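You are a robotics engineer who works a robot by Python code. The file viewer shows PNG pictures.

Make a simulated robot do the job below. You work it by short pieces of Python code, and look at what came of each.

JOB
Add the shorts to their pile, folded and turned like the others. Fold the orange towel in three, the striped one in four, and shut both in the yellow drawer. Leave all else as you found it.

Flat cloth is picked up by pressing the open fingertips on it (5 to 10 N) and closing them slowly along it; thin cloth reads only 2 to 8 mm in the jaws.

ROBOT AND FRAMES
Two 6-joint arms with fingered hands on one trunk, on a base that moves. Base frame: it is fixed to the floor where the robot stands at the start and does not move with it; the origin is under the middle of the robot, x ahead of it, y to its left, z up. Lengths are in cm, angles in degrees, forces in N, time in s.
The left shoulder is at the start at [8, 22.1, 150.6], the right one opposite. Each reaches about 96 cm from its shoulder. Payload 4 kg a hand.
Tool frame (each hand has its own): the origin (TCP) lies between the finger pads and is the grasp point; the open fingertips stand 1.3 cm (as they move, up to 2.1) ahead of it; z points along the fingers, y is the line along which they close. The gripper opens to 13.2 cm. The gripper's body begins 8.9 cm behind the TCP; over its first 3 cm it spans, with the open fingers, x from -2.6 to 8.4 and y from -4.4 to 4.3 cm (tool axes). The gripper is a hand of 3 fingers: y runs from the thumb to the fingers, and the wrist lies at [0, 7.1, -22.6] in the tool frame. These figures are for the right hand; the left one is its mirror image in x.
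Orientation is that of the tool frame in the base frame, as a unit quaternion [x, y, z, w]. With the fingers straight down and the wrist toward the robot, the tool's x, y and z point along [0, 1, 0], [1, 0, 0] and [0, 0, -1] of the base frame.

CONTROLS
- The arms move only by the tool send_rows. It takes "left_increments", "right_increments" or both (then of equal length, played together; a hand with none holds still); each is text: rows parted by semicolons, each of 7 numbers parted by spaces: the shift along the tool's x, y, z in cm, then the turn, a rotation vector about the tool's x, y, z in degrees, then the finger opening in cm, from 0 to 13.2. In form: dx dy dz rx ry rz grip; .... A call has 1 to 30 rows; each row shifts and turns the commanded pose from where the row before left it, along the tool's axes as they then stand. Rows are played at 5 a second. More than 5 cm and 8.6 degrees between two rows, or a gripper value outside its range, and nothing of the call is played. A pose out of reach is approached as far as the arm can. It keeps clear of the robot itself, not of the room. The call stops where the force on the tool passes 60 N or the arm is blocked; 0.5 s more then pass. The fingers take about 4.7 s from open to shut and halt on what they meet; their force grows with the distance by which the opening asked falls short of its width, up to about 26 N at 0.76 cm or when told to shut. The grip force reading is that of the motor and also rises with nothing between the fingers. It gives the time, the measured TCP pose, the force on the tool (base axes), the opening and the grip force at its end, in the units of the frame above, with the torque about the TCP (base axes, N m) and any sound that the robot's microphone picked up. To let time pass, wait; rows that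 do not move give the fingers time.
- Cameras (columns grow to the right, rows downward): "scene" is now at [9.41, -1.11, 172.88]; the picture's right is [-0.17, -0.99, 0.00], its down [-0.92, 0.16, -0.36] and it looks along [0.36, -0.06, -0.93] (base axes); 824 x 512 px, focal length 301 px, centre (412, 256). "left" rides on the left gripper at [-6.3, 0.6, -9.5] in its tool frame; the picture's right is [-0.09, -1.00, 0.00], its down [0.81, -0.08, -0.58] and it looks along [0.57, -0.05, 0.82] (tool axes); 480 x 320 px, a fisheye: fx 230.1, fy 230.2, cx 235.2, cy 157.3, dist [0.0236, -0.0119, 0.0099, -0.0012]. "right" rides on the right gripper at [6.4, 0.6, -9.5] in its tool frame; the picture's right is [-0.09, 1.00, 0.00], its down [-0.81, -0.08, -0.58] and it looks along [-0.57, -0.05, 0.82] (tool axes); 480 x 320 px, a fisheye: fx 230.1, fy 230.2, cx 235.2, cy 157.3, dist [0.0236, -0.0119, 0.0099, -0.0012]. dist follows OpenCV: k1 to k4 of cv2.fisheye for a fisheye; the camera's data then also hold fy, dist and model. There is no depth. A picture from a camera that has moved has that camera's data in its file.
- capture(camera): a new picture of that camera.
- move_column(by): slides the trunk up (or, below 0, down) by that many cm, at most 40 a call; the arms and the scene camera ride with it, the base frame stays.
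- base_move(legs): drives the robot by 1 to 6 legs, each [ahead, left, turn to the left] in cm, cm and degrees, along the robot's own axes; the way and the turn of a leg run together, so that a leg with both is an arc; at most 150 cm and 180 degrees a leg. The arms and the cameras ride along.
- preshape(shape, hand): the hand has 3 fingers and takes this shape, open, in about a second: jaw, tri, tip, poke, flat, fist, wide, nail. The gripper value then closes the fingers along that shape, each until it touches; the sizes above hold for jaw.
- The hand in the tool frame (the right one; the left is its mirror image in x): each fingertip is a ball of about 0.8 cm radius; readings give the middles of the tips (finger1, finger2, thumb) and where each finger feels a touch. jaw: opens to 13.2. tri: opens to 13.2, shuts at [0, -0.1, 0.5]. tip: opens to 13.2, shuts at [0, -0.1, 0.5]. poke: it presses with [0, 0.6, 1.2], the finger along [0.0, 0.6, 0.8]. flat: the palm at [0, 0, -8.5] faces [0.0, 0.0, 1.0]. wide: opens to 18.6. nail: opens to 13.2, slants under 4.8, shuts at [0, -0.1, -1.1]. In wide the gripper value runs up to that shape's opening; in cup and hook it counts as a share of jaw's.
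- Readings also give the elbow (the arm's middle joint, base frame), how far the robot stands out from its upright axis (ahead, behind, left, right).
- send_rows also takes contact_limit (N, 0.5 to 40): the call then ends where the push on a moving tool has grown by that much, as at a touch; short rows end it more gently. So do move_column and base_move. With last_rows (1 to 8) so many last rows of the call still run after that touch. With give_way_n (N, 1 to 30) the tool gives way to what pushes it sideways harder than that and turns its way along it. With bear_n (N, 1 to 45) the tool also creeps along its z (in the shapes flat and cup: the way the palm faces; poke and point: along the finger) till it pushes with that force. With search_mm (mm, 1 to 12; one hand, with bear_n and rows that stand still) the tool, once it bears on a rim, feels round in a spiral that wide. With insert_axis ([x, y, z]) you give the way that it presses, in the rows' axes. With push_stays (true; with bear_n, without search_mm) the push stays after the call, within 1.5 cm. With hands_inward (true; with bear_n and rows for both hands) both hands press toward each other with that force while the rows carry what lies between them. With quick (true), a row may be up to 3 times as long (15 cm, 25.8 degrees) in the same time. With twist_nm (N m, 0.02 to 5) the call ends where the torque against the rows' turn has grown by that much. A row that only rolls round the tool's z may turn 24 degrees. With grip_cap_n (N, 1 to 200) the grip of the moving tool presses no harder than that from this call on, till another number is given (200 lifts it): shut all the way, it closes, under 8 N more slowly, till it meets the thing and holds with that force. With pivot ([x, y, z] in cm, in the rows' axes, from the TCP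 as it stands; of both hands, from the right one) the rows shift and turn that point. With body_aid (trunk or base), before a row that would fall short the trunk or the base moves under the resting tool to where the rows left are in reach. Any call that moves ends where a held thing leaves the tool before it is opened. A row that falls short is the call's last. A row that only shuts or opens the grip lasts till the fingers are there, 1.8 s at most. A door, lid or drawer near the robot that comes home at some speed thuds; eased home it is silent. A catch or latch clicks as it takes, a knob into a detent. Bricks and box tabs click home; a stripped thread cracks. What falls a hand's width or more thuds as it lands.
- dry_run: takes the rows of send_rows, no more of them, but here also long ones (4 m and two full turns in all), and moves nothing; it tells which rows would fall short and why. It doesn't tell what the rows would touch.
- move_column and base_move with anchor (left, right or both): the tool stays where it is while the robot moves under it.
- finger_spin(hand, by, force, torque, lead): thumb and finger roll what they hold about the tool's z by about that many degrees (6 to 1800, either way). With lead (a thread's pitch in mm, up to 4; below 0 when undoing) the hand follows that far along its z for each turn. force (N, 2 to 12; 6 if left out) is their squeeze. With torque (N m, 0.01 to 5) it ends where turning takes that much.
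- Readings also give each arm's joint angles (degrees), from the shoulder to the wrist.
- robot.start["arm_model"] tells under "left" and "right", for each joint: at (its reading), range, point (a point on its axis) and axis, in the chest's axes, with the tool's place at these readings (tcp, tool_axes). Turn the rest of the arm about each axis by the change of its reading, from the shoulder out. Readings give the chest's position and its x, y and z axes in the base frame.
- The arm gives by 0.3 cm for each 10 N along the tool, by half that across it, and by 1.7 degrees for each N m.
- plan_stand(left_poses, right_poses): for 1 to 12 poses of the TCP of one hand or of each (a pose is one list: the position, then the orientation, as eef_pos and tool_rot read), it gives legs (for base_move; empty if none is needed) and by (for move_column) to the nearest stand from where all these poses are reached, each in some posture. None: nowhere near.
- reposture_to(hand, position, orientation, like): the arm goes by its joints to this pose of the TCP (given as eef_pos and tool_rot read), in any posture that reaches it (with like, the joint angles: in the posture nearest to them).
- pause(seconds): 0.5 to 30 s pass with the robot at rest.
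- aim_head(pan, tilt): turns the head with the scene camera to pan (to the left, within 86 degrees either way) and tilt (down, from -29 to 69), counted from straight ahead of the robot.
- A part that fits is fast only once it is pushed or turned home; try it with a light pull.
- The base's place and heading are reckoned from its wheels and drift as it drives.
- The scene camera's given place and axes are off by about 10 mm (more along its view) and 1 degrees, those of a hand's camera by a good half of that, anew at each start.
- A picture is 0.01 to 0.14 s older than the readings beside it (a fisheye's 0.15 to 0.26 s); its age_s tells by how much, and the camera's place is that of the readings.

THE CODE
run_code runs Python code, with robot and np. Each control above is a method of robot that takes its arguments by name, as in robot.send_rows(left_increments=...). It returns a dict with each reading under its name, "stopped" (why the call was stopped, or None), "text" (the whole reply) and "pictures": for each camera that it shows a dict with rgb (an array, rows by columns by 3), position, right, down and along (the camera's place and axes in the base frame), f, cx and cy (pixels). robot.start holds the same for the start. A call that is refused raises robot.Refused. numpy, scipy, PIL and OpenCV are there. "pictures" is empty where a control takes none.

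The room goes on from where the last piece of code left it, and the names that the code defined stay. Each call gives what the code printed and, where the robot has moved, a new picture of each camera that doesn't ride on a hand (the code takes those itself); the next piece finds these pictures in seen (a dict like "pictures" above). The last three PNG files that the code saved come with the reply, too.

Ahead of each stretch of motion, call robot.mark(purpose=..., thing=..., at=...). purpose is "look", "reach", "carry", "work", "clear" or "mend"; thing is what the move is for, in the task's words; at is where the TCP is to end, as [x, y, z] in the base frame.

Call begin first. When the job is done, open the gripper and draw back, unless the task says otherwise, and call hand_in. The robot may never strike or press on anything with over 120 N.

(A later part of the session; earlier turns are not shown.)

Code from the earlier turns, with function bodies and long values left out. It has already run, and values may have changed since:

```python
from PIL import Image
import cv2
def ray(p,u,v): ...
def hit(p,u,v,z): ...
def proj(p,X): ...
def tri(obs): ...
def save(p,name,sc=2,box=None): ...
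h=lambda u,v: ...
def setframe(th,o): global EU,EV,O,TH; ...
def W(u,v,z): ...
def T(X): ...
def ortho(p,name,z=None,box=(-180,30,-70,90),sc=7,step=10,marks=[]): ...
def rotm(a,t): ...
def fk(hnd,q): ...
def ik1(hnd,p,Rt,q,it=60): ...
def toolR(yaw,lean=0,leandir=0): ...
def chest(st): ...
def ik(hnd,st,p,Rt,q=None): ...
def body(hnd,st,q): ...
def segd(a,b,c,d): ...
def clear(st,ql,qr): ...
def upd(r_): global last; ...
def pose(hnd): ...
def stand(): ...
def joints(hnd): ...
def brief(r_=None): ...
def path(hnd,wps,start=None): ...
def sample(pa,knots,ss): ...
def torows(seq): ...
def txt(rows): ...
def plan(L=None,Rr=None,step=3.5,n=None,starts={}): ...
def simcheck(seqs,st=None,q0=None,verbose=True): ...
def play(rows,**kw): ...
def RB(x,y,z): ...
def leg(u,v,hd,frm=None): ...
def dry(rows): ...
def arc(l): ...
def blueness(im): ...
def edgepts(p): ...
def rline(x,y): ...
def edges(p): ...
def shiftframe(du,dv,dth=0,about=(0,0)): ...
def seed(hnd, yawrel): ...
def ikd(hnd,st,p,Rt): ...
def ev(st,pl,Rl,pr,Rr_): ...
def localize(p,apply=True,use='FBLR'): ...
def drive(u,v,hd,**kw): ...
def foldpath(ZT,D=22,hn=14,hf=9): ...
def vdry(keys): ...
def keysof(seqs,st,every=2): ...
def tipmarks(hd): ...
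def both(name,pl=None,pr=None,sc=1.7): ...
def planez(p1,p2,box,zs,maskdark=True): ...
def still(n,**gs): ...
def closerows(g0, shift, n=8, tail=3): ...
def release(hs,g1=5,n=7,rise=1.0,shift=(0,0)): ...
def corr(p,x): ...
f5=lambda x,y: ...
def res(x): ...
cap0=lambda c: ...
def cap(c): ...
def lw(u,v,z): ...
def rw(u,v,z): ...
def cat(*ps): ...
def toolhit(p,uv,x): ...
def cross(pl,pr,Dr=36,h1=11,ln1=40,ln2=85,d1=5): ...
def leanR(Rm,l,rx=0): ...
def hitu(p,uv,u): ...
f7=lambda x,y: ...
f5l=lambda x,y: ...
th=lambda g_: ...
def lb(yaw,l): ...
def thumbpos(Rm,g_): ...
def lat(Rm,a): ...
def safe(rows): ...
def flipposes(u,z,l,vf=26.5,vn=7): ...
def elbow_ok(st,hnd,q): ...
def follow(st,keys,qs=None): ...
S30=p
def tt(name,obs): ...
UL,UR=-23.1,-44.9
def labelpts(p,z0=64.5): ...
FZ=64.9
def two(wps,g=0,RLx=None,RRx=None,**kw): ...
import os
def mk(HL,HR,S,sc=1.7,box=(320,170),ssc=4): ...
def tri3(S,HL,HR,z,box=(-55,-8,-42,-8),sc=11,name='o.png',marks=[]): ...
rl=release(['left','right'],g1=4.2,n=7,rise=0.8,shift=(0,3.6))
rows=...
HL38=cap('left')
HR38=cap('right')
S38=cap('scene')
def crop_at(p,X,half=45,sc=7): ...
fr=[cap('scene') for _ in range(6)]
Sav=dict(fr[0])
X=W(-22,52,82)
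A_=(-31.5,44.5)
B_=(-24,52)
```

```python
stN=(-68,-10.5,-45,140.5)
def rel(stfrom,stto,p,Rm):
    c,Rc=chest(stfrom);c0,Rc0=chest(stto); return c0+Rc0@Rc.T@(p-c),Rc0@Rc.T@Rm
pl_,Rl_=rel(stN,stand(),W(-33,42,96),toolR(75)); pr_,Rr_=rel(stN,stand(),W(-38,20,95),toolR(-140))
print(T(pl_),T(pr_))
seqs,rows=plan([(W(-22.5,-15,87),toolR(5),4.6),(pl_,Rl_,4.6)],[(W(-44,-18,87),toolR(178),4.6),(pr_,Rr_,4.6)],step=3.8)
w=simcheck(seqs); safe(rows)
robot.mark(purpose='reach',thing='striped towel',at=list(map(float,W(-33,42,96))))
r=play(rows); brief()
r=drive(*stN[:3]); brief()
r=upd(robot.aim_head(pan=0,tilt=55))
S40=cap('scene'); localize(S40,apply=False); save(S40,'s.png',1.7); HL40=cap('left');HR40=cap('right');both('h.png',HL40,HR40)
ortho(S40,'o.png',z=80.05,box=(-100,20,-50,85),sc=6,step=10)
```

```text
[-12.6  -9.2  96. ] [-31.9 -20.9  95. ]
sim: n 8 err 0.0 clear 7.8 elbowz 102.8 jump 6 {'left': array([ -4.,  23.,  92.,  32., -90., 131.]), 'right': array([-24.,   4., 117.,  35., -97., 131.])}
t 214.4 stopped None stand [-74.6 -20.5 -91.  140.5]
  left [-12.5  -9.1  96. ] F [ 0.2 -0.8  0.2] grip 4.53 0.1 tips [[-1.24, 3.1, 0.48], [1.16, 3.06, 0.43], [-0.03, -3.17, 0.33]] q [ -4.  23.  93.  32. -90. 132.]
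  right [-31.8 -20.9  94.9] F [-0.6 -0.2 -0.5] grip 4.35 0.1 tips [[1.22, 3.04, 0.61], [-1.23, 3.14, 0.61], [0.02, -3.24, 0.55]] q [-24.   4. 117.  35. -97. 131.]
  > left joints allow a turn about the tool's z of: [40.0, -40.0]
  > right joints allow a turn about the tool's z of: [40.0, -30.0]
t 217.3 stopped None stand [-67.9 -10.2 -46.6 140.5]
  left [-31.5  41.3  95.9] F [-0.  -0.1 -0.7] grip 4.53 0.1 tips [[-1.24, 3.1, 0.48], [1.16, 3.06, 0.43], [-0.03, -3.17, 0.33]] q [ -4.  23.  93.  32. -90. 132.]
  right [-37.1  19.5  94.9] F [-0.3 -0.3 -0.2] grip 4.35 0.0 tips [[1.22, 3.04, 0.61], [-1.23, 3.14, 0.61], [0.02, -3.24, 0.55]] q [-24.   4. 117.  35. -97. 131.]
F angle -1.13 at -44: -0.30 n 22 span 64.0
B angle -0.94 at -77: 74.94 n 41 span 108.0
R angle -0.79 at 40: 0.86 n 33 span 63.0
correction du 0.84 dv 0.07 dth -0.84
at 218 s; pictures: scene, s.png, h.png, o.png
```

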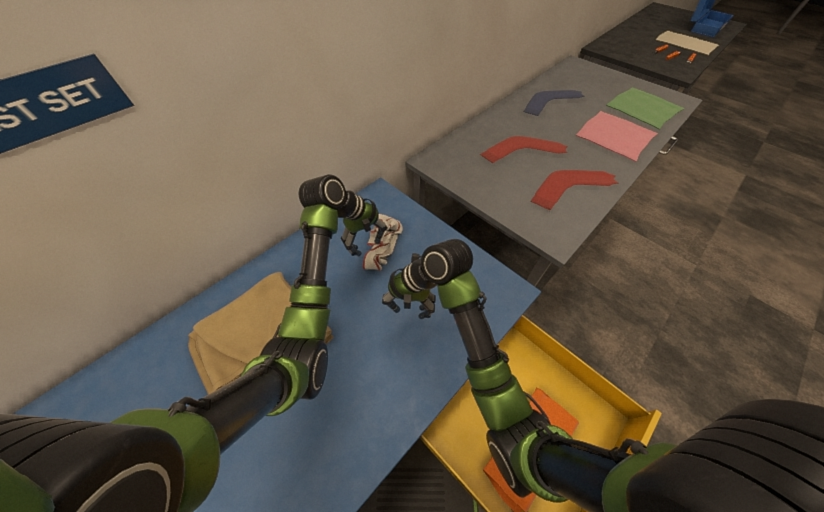

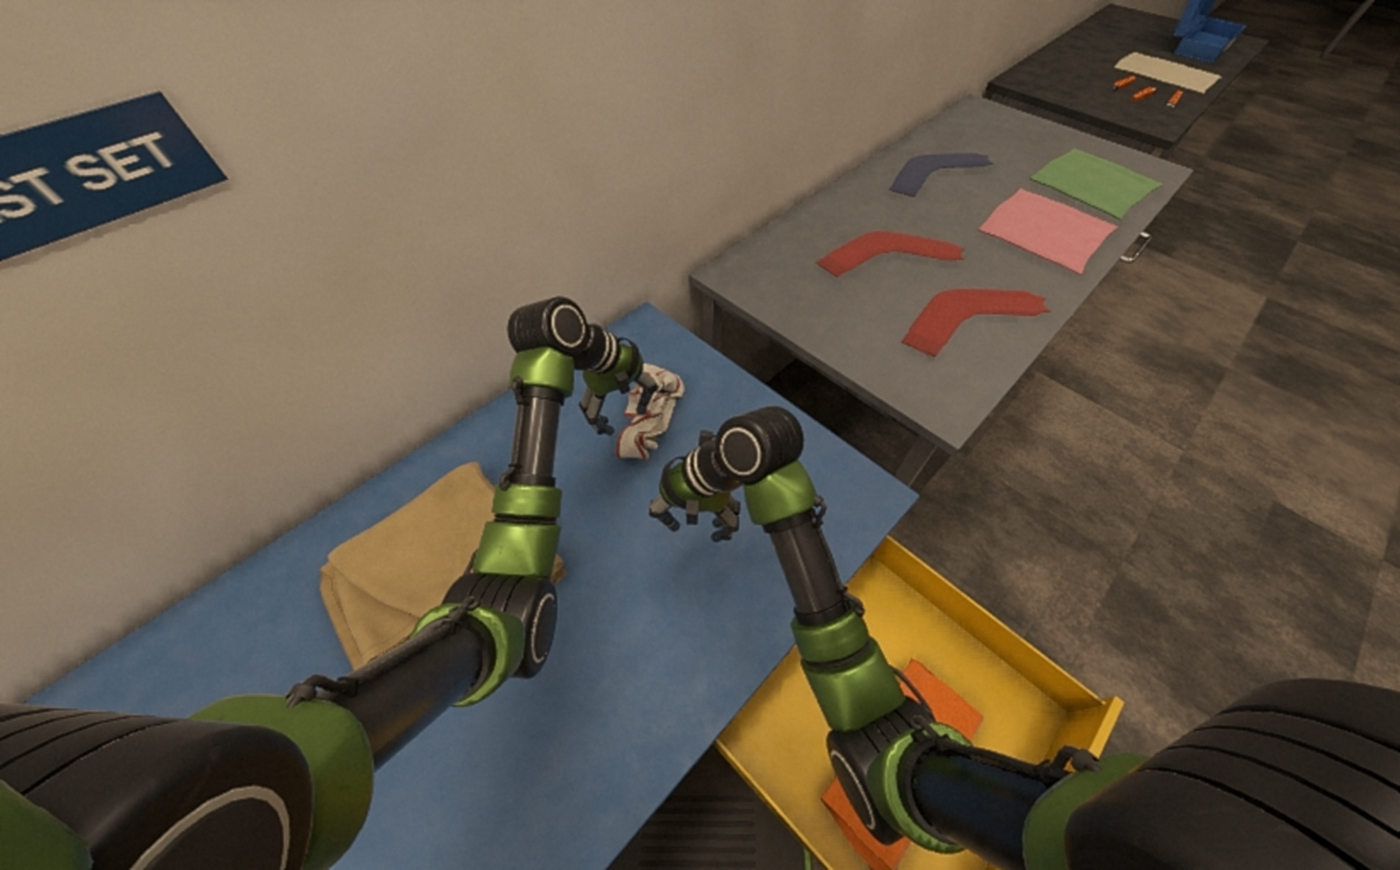

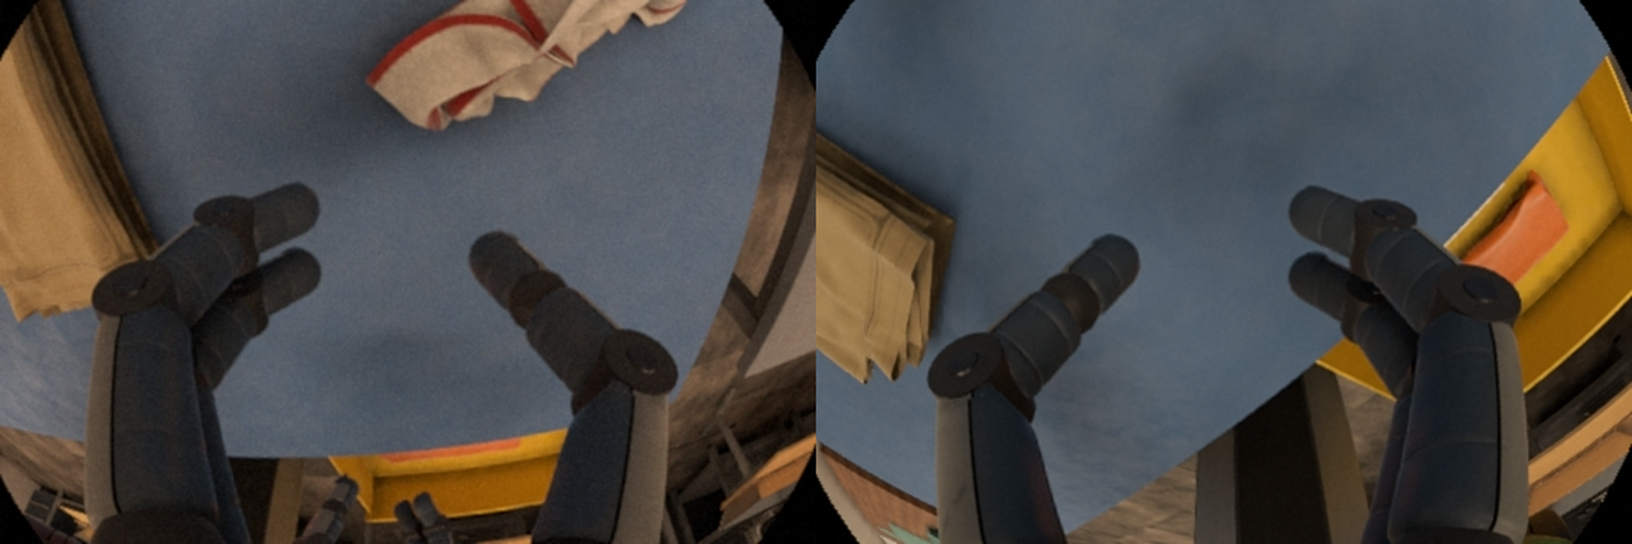

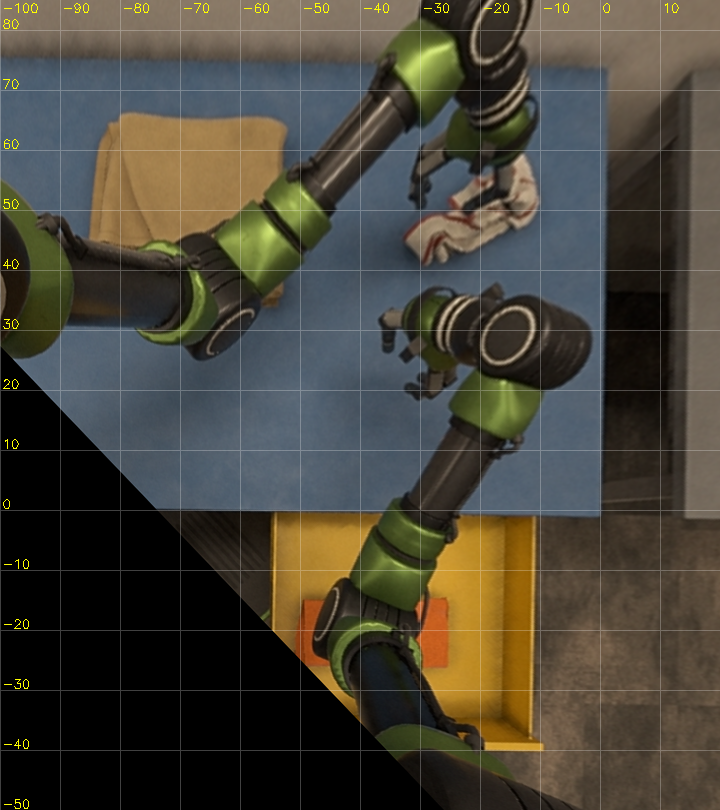

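```python
localize(S40)
seqs,rows=plan([(W(-26,51,93),toolR(80,20,-30),4.6)],None,step=3)
w=simcheck(seqs); 
robot.mark(purpose='reach',thing='striped towel',at=list(map(float,W(-26,51,93))))
r=play(safe(rows)); brief()
def avg(cam,n=5):
    fr=[cap(cam) for _ in range(n)]; a=dict(fr[-1]); a['rgb']=np.mean([f['rgb'] for f in fr[1:]],0).astype(np.uint8); return a
HL41=avg('left'); save(HL41,'l.png',3)
ortho(HL41,'o.png',z=81.5,box=(-40,-5,35,65),sc=30,step=5)
```

```text
F angle -1.13 at -44: -0.30 n 22 span 64.0
B angle -0.94 at -77: 74.94 n 41 span 108.0
R angle -0.79 at 40: 0.86 n 33 span 63.0
correction du 0.84 dv 0.07 dth -0.84
stand [-68.  -10.1 -45.7 140.5]
sim: n 5 err 0.0 clear 11.8 elbowz 107.4 jump 8 {'left': array([ -4.,  26.,  79.,  27., -62., 120.]), 'right': array([-24.,   4., 117.,  35., -97., 131.])}
t 219.9 stopped None stand [-68.  -10.1 -45.7 140.5]
  left [-26.  51.  93.] F [ 0.   0.3 -0.3] grip 4.53 0.1 tips [[-1.24, 3.1, 0.48], [1.16, 3.06, 0.43], [-0.03, -3.17, 0.33]] q [ -4.  26.  80.  28. -63. 120.]
  right [-37.6  20.   94.9] F [-0.1 -0.8 -0.2] grip 4.35 0.1 tips [[1.22, 3.04, 0.61], [-1.23, 3.14, 0.61], [0.02, -3.24, 0.55]] q [-24.   4. 117.  35. -97. 131.]
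  > left joints allow a turn about the tool's z of: [310.0, -40.0]
at 220 s; pictures: scene, l.png, o.png
```

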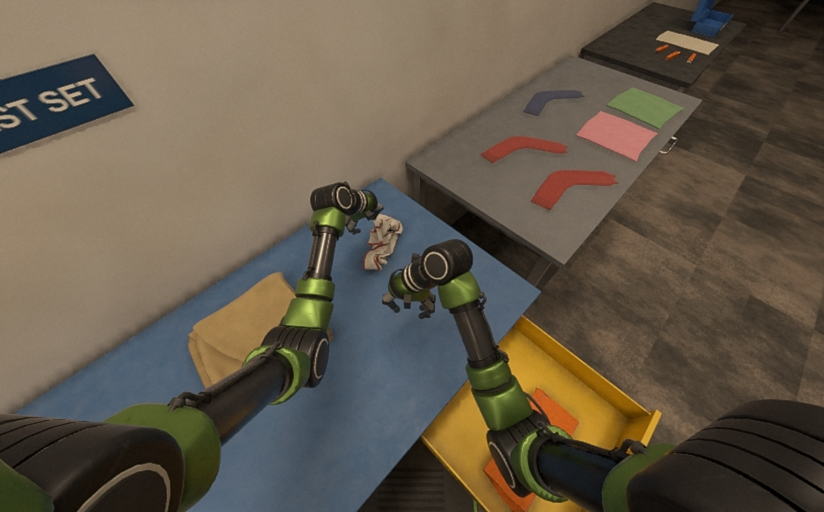

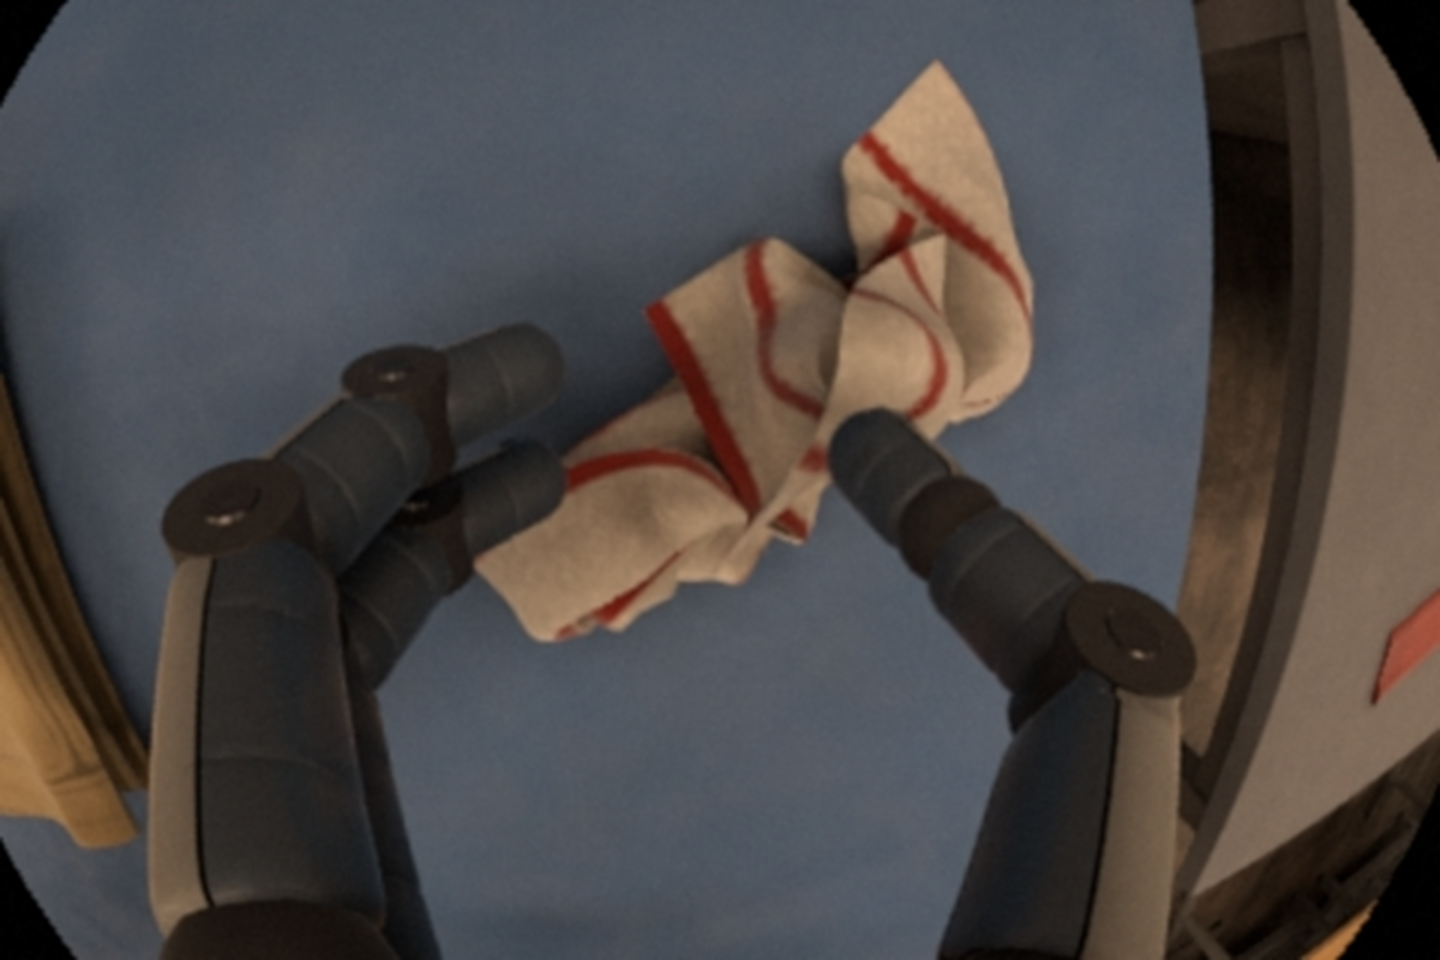

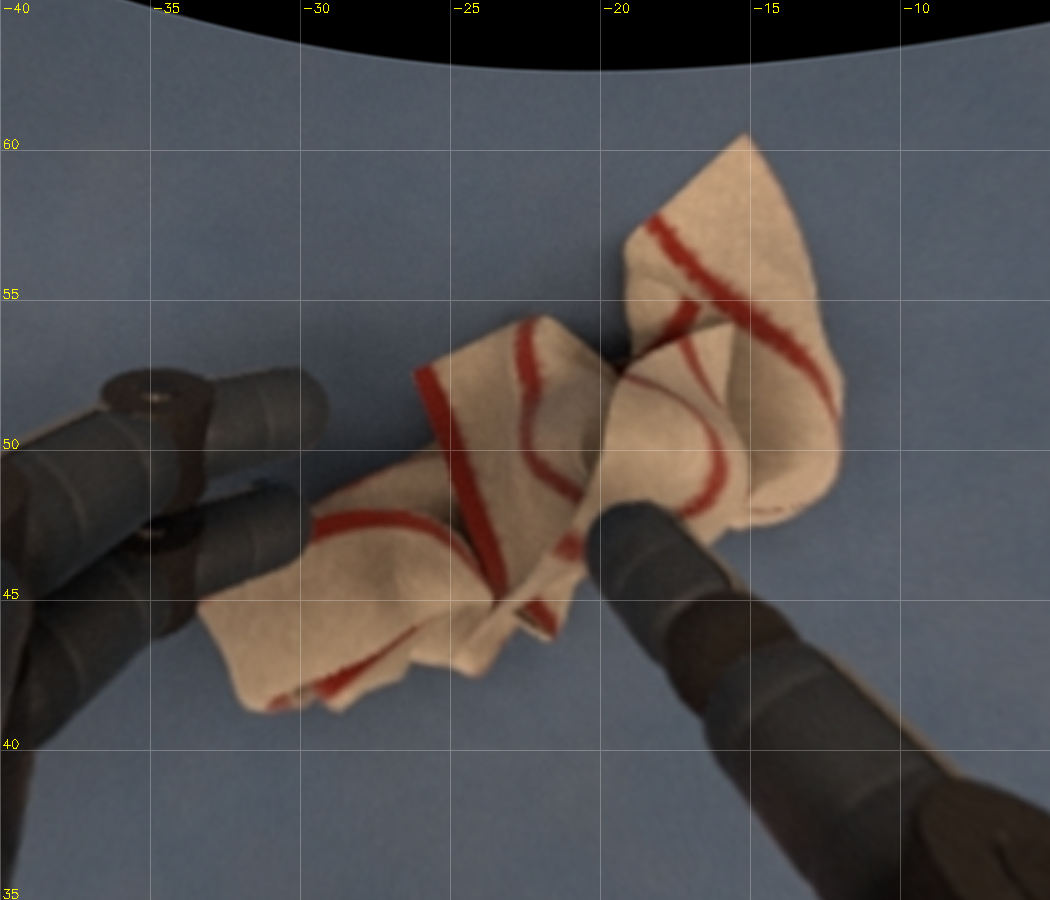

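```python
def cr(p,X,half,sc,off=0):
    x,y=proj(p,X);x=int(x);y=int(y)
    return lambda a,b:(p,x-half+(a-off)/sc-.5,y-half+b/sc-.5)
X0=np.array(X)
c30=cr(S30,X0,42,8);cav=cr(Sav,X0,42,8,672)
l41=lambda a,b:(HL41,a/3-.33,b/3-.33); l40=lambda a,b:(HL40,a/1.7-.2,b/1.7-.2)
tt('A',[l40(367,82),l41(474,565)])
tt('A',[l40(367,82),l41(474,565),cav(1125,645),c30(135,510)])
tt('B',[l41(645,310),cav(1003,463),c30(262,383)])
tt('C',[l41(937,60),cav(837,245),c30(475,223)])
tt('B2',[l41(757,243),cav(925,340),c30(355,315)])
tt('A2',[l41(556,636),cav(1270,555),l40(430,125)])
S41=avg('scene',7)
Image.fromarray(np.hstack([crop_at(S41,X0,36,10),np.array(Image.fromarray(HL40['rgb']).crop((200,0,420,110)).resize((1440,720),Image.BICUBIC))[:,:900]])).save('c.png')
```

```text
A [-33.6  45.   81.8] [array([2.7, 0.8]), array([-2.5, -0.9])]
A [-33.9  45.1  81.8] [array([-0.8,  0.6]), array([-5.7, -1.3]), array([ 2.5, -4. ]), array([-2.1, -0.3])]
B [-26.5  52.5  80.7] [array([-3.6,  1.1]), array([ 2.8, -2.9]), array([-2.2, -1.5])]
C [-17.6  59.2  83.5] [array([-12.3,   6.7]), array([ 2.9, -6.5]), array([-3.5, -3.2])]
B2 [-23.1  54.2  83.3] [array([-4.2,  1.3]), array([ 3.3, -1.8]), array([-1.1, -2.2])]
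A2 [-31.   41.6  81.3] [array([ 0.3, -2. ]), array([ 0.4, -1.3]), array([-3.9,  1.6])]
at 220 s; pictures: c.png
```

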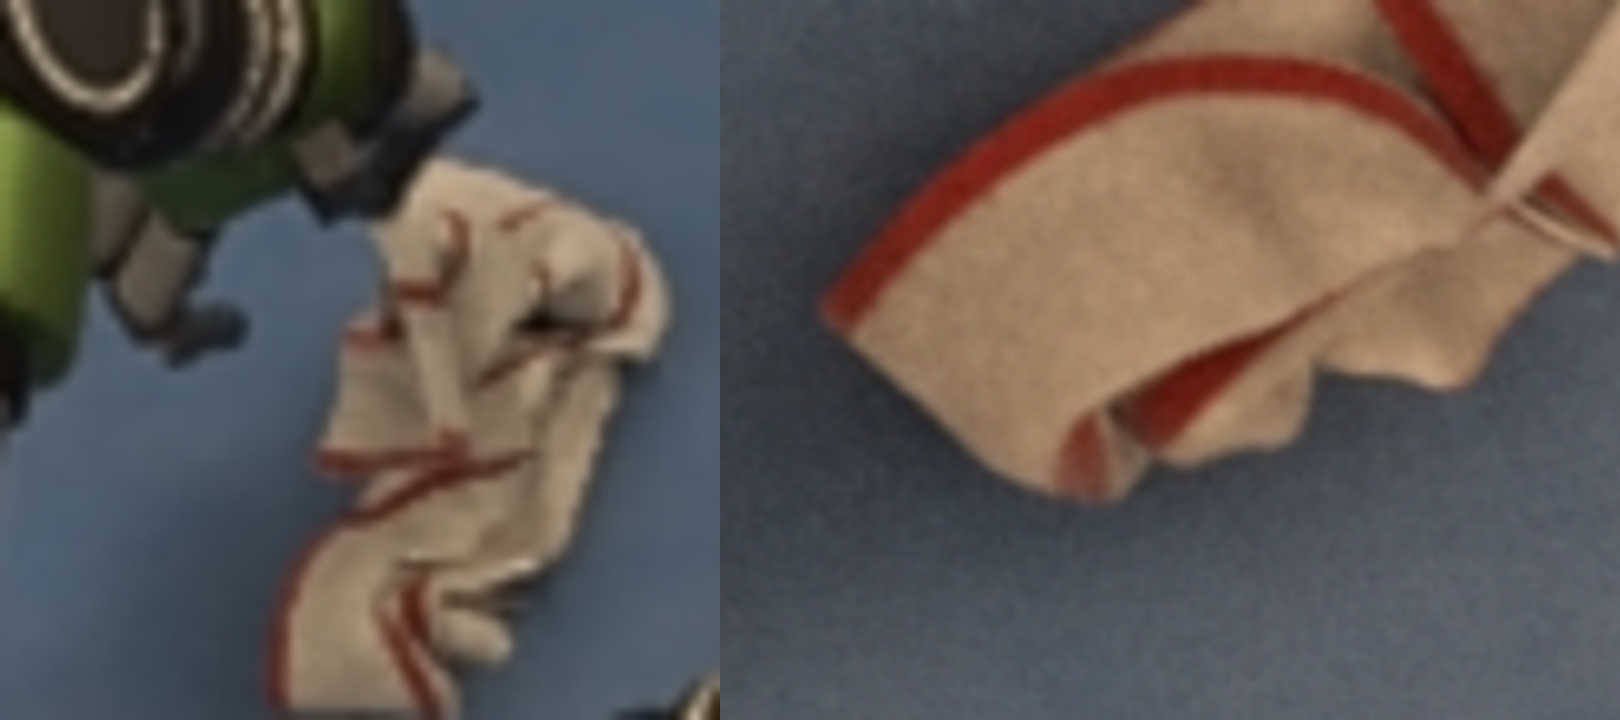

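```python
def redness(im):
    im=im.astype(float); return np.clip((im[...,0]-im[...,1])/(im[...,0]+10)*2.2-0.4,0,1)
def clothness(im):
    im=im.astype(float); return np.clip((im[...,0]-im[...,2])/30+0.3,0,1)
box=(-37,-10,39,63);tiles=[]
for z in (80.3,81.5,82.7,84,85.3,86.6):
    a,b,c=[ortho(p,None,z=z,box=box,sc=18,step=0) for p in (HL41,HL40,S41)]
    t=np.stack([0.35*clothness(x)+0.65*redness(x) for x in (a,b,c)],-1); t=(t*255).astype(np.uint8).copy()
    cv2.putText(t,str(z),(5,20),0,.7,(255,255,255),1); tiles.append(t)
Image.fromarray(np.vstack([np.hstack(tiles[:3]),np.hstack(tiles[3:])])).save('ov.png')
Image.fromarray(np.hstack([crop_at(S41,W(-25,49,82),40,9),crop_at(S40,W(-25,49,82),40,9)])).save('c.png')
```

```text
at 220 s; pictures: ov.png, c.png
```

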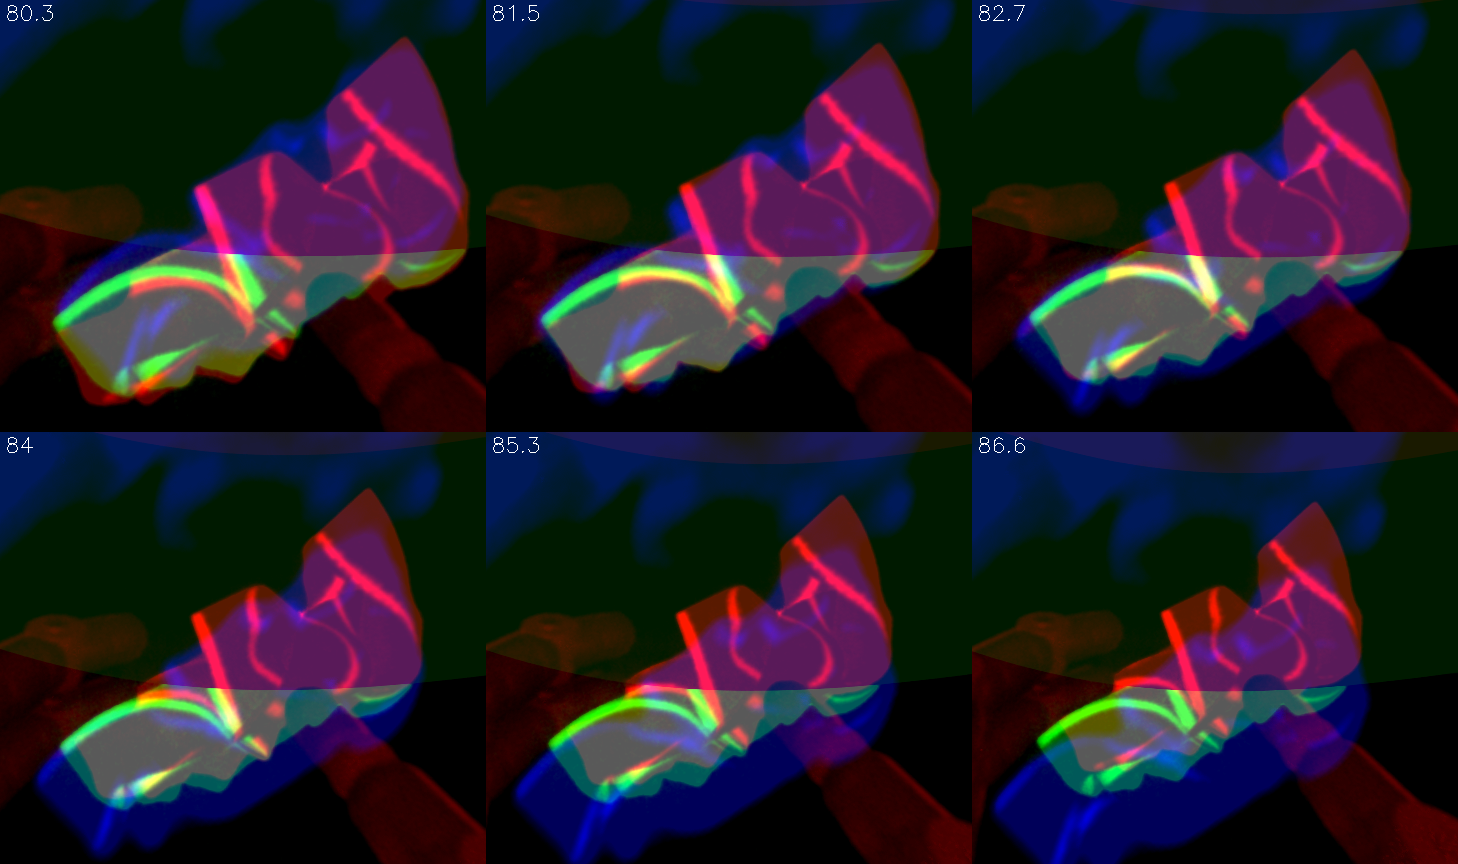

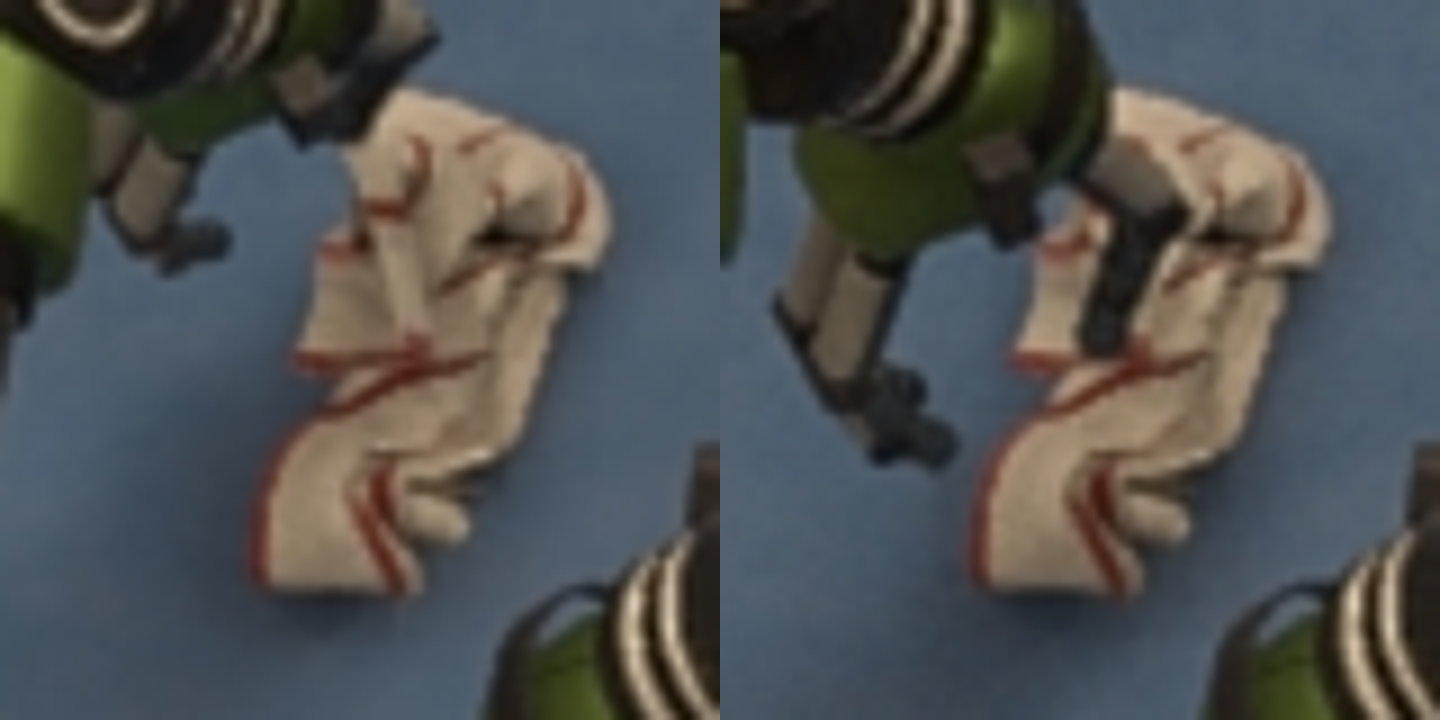

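```python
st=stand()
for cz in (140.5,134.5):
  for yl in (90,105,115):
    for yr in (-140,-155,-170):
        print(cz,yl,yr,ev(st[:3]+(cz,),W(-22.5,52.8,82.3),toolR(yl),W(-30,43,82.8),toolR(yr)))
st2=st[:3]+(134.5,)
for yl,yr in ((105,-155),(90,-140)):
    vdry([(st,(W(-22.5,52.8,94),toolR(yl)),(W(-30,43,94),toolR(yr))),(st2,(W(-22.5,52.8,88),toolR(yl)),(W(-30,43,88),toolR(yr))),(st2,(W(-22.5,52.8,82),toolR(yl)),(W(-30,43,82.5),toolR(yr)))])
```

```text
140.5 90 -140 [  1.2   0.   -0.1 117.5  26.9  29.3 -46.9 -60.3]
140.5 90 -155 [  1.2   0.    1.4 114.7  26.9  39.8 -46.9 -54.7]
140.5 90 -170 [  1.2   0.    2.5 113.2  26.9  45.5 -46.9 -49.1]
140.5 105 -140 [  0.2   0.   -0.2 117.5  12.1  29.3 -32.6 -60.3]
140.5 105 -155 [  0.2   0.    1.2 114.7  12.1  39.8 -32.6 -54.7]
140.5 105 -170 [  0.2   0.    2.5 113.2  12.1  45.5 -32.6 -49.1]
140.5 115 -140 [  0.    0.   -0.4 117.5  19.8  29.3 -32.4 -60.3]
140.5 115 -155 [  0.    0.    0.9 114.7  19.8  39.8 -32.4 -54.7]
140.5 115 -170 [  0.    0.    1.4 113.2  19.8  45.5 -32.4 -49.1]
134.5 90 -140 [  0.    0.    0.3 109.1  36.9  48.3 -56.  -71.6]
134.5 90 -155 [  0.    0.    1.7 107.5  36.9  54.6 -56.  -65.1]
134.5 90 -170 [  0.    0.    3.1 106.4  36.9  58.7 -56.  -59.7]
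134.5 105 -140 [  0.    0.   -0.1 109.1  42.9  48.3 -51.5 -71.6]
134.5 105 -155 [  0.    0.    1.2 107.5  42.9  54.6 -51.5 -65.1]
134.5 105 -170 [  0.    0.    1.6 106.4  42.9  58.7 -51.5 -59.7]
134.5 115 -140 [  0.    0.   -0.4 109.1  45.   48.3 -49.4 -71.6]
134.5 115 -155 [  0.    0.    0.9 107.5  45.   54.6 -49.4 -65.1]
134.5 115 -170 [  0.    0.    0.6 106.4  45.   58.7 -49.4 -59.7]
dry: every row is in reach
dry: every row is in reach
at 220 s; pictures: scene
```

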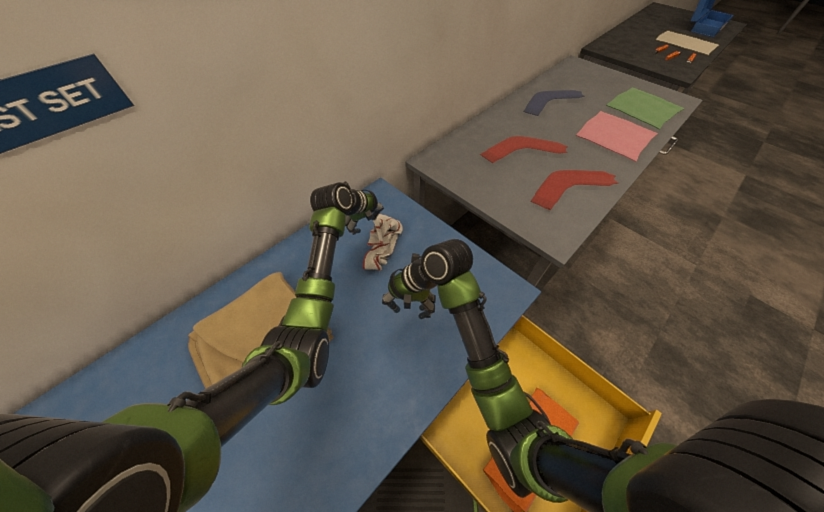

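```python
RLs=toolR(98); RRs=toolR(-158,12,-65)
seqs,rows=plan([(W(-22.6,53,94.2),RLs,3.8)],[(W(-31,42,94.2),RRs,4.2)],step=3.5)
w=simcheck(seqs); safe(rows)
robot.mark(purpose='reach',thing='striped towel',at=list(map(float,W(-22.6,53,88))))
r=play(rows); brief()
HL42=avg('left',3);HR42=avg('right',3)
r=upd(robot.move_column(by=-6)); brief()
HL43=avg('left');HR43=avg('right')
save(HL43,'l.png',3);save(HR43,'r.png',3); both('h.png',HL42,HR42)
```

```text
sim: n 8 err 0.0 clear 1.8 elbowz 103.4 jump 7 {'left': array([ -4.,  44.,  53.,  22., -64., 144.]), 'right': array([-31.,  30.,  77.,  17., -68., 138.])}
t 222.1 stopped None stand [-68.  -10.  -45.7 140.5]
  left [-22.6  53.1  94.3] F [-0.3 -0.4 -0.6] grip 3.91 0.1 tips [[-1.22, 2.68, 0.49], [1.19, 2.64, 0.52], [0.06, -2.77, 0.39]] q [ -4.  44.  55.  22. -64. 144.]
  right [-31.   42.   94.2] F [-0.3 -1.4 -0.7] grip 4.03 0.1 tips [[1.21, 2.94, 0.57], [-1.2, 2.91, 0.53], [-0.03, -3.01, 0.49]] q [-31.  30.  78.  17. -69. 138.]
  > left joints allow a turn about the tool's z of: [50.0, -10.0]
  > right joints allow a turn about the tool's z of: [30.0, -70.0]
t 223.5 stopped None stand [-68.  -10.  -45.7 134.5]
  left [-22.6  53.   88.3] F [ 0.1 -0.1 -0.1] grip 3.91 0.0 tips [[-1.22, 2.68, 0.49], [1.19, 2.64, 0.52], [0.06, -2.77, 0.39]] q [ -4.  44.  55.  22. -64. 144.]
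  right [-31.   42.   88.3] F [ 0.8 -1.3 -0.1] grip 4.0 0.1 tips [[1.21, 2.94, 0.57], [-1.2, 2.91, 0.53], [-0.03, -3.01, 0.49]] q [-31.  30.  78.  17. -68. 138.]
at 223 s; pictures: scene, l.png, r.png, h.png
```

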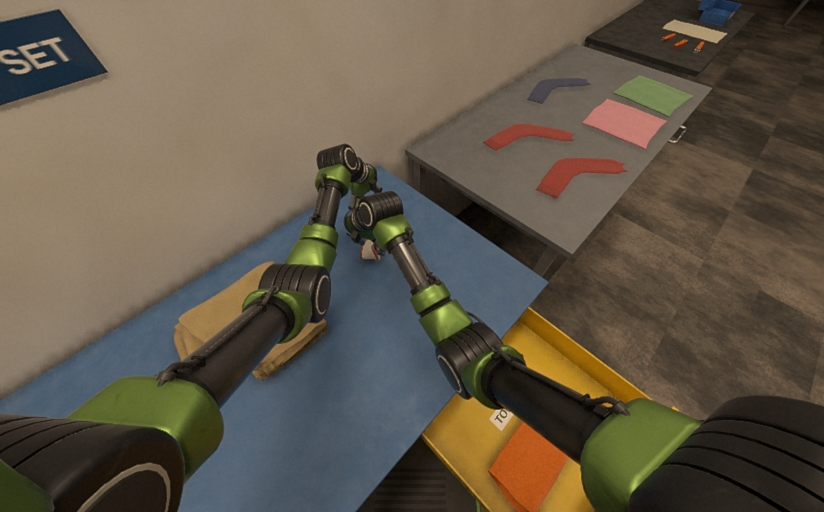

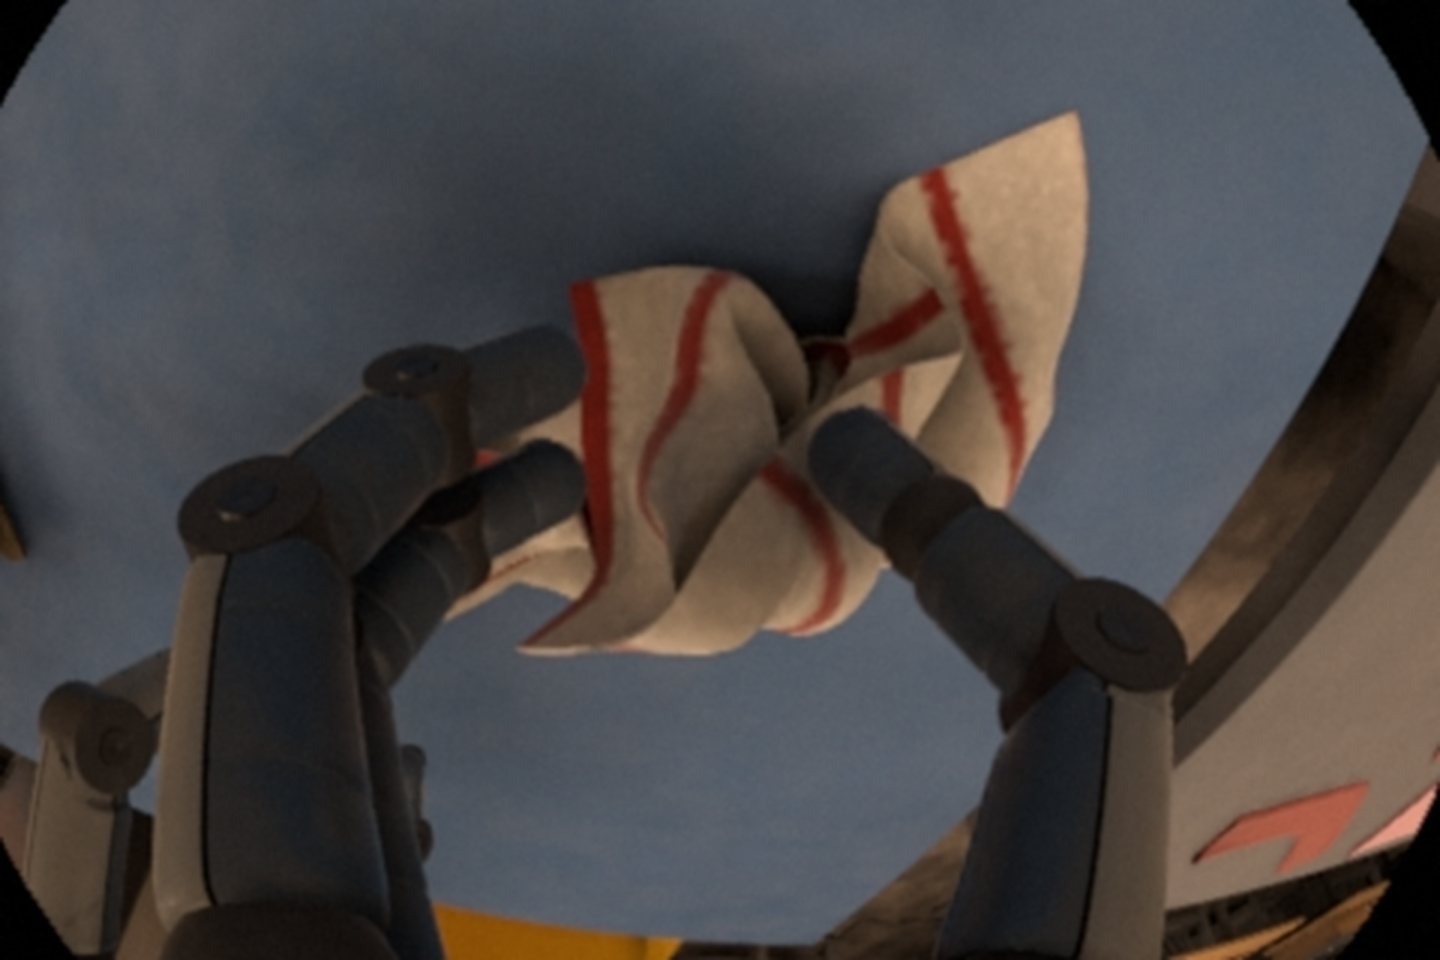

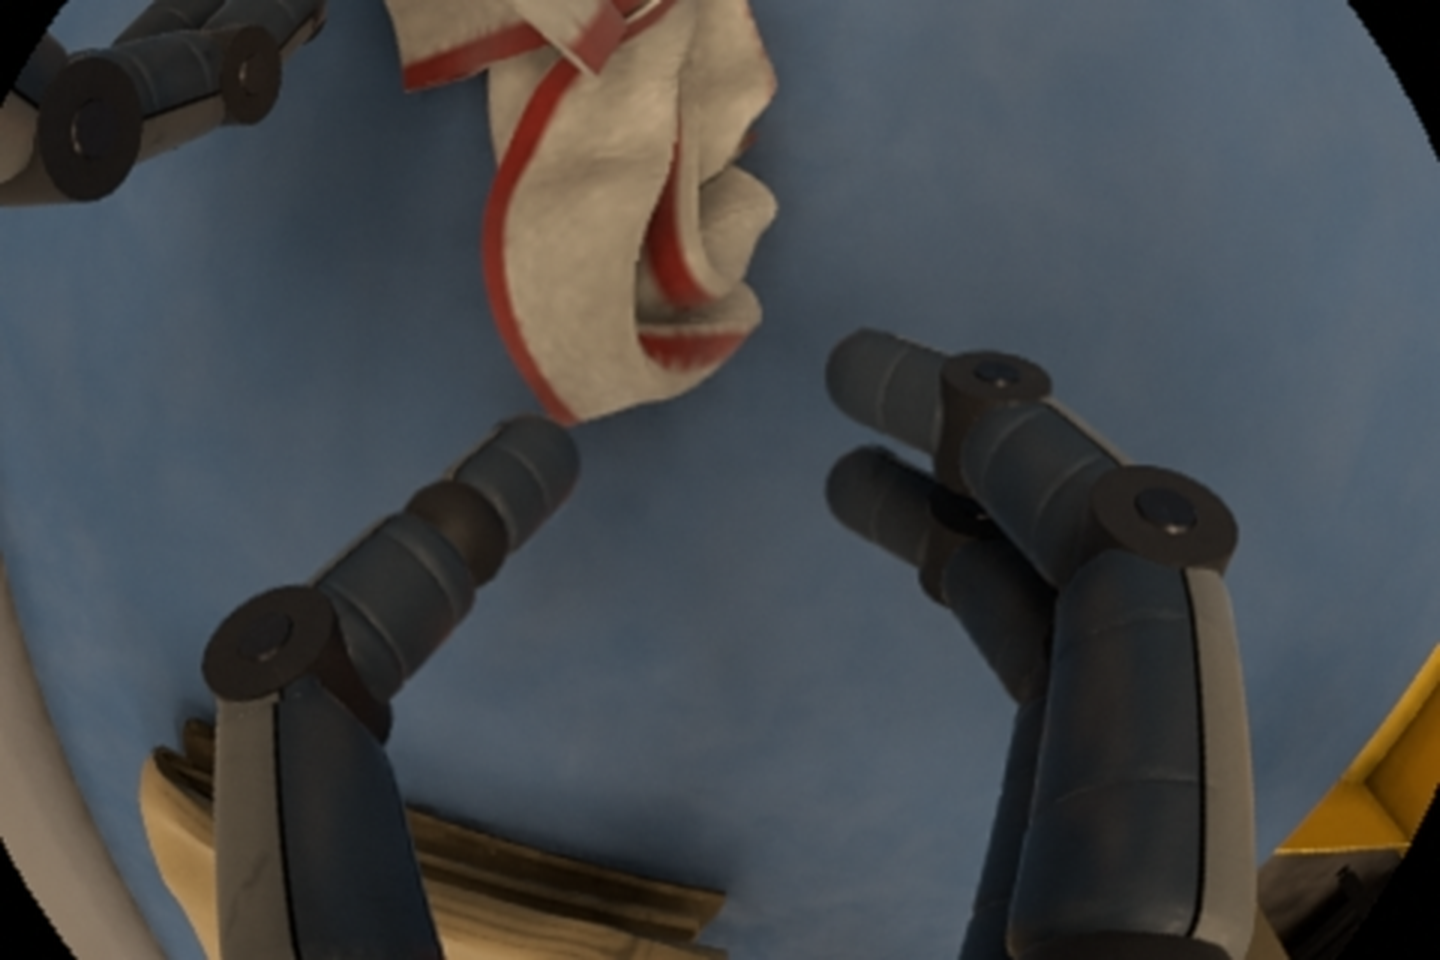

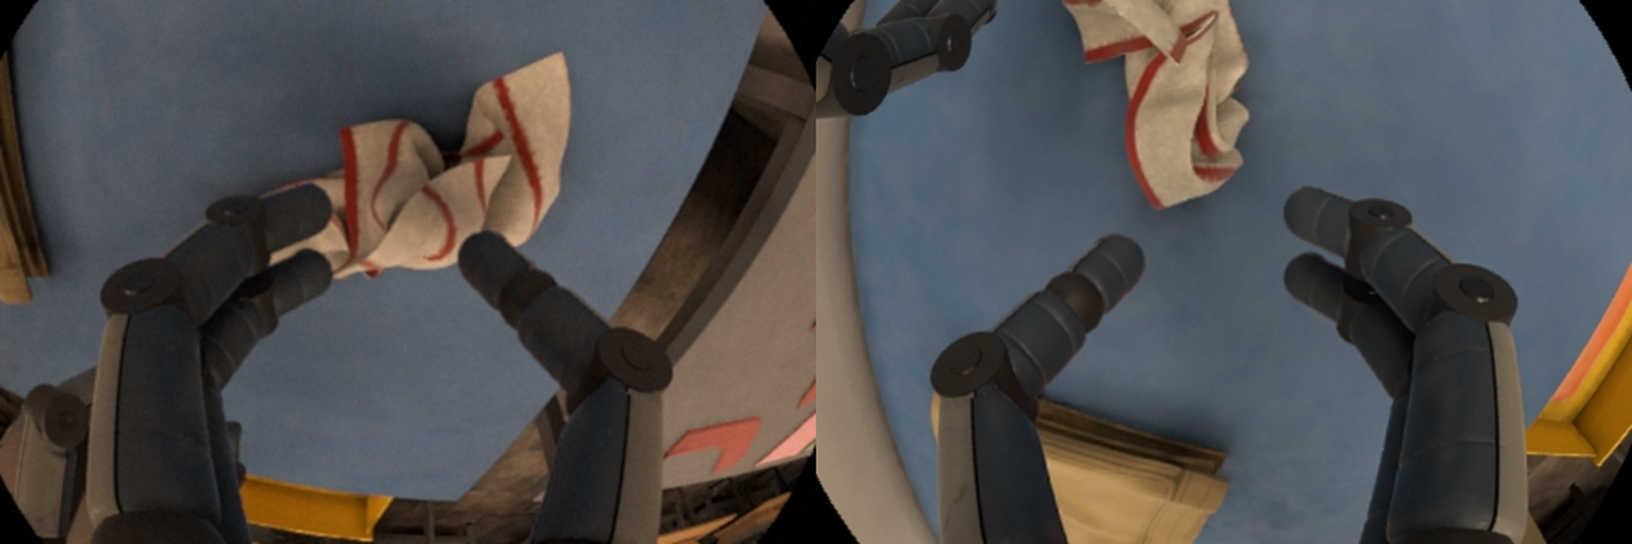

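```python
l43=lambda a,b:(HL43,a/3-.33,b/3-.33); r43=lambda a,b:(HR43,a/3-.33,b/3-.33)
l42=lambda a,b:(HL42,a/1.7-.2,b/1.7-.2); r42=lambda a,b:(HR42,(a-816)/1.7-.2,b/1.7-.2)
tt('B',[l43(570,287),l42(341,128),l41(645,310),r43(405,92),r42(1087,62)])
tt('B2',[l43(722,272),l42(404,121),l41(757,243)])
tt('peak',[l43(518,650),r43(597,73),r42(1179,63)])
tt('tall',[l43(962,354),l42(511,157),l41(944,234)])
tt('C',[l43(1077,111),l42(563,52),l41(937,60)])
tt('C2',[l43(930,172),l42(497,79),l41(866,135)])
tt('A',[r42(1157,208),r43(565,428),l40(367,82)])
tt('A2',[r43(748,338),r42(1238,172),l40(430,125),l41(556,636)])
tt('A3',[r43(712,300),r42(1215,152),l40(445,112),l41(600,622)])
tt('notch',[l43(800,340),l42(442,155),l41(850,280)])
ims=[]
for p_,hd in((HL43,'left'),(HR43,'right')):
    row=[]
    for z in(81.5,83.5):
        ortho(p_,'/tmp/t.png',z=z,box=(-37,-13,38,60),sc=24,step=2); row.append(np.array(Image.open('/tmp/t.png')))
    ims.append(np.hstack(row))
os.remove('/tmp/t.png');Image.fromarray(np.vstack(ims)).save('o.png')
```

```text
B [-26.2  52.4  80.2] [array([ 0.9, -1.1]), array([0.3, 0.6]), array([-0.3,  1.2]), array([ 0.2, -0.1]), array([-0.9,  0.3])]
B2 [-22.7  54.3  82.9] [array([-0.7,  0.6]), array([ 0.9, -0.1]), array([-0.5, -0.1])]
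peak [-25.5  45.6  87. ] [array([1.7, 0.7]), array([0. , 1.2]), array([-0.8,  0.8])]
tall [-16.8  54.2  83.7] [array([1. , 0.9]), array([-0.3, -0.9]), array([-0.2,  0.4])]
C [-14.9  60.6  81. ] [array([ 0.9, -0. ]), array([-0.5, -0.3]), array([-0. ,  0.4])]
C2 [-18.3  57.8  81.5] [array([1.2, 0.2]), array([-0.3,  0.1]), array([-0.7,  0. ])]
A [-33.7  45.2  82. ] [array([0. , 0.8]), array([ 0.2, -0.3]), array([ 0.4, -0.4])]
A2 [-30.6  41.3  80.9] [array([-1.4,  3.2]), array([-2.2,  2.1]), array([0.3, 2.7]), array([ 4.8, -2.2])]
A3 [-29.4  42.7  82.8] [array([-2.2,  0.4]), array([1.7, 1.2]), array([3. , 0.4]), array([-1.6, -1.1])]
notch [-20.2  53.   83. ] [array([3.1, 3.8]), array([ 1. , -0.4]), array([-4. , -0.9])]
at 223 s; pictures: o.png
```

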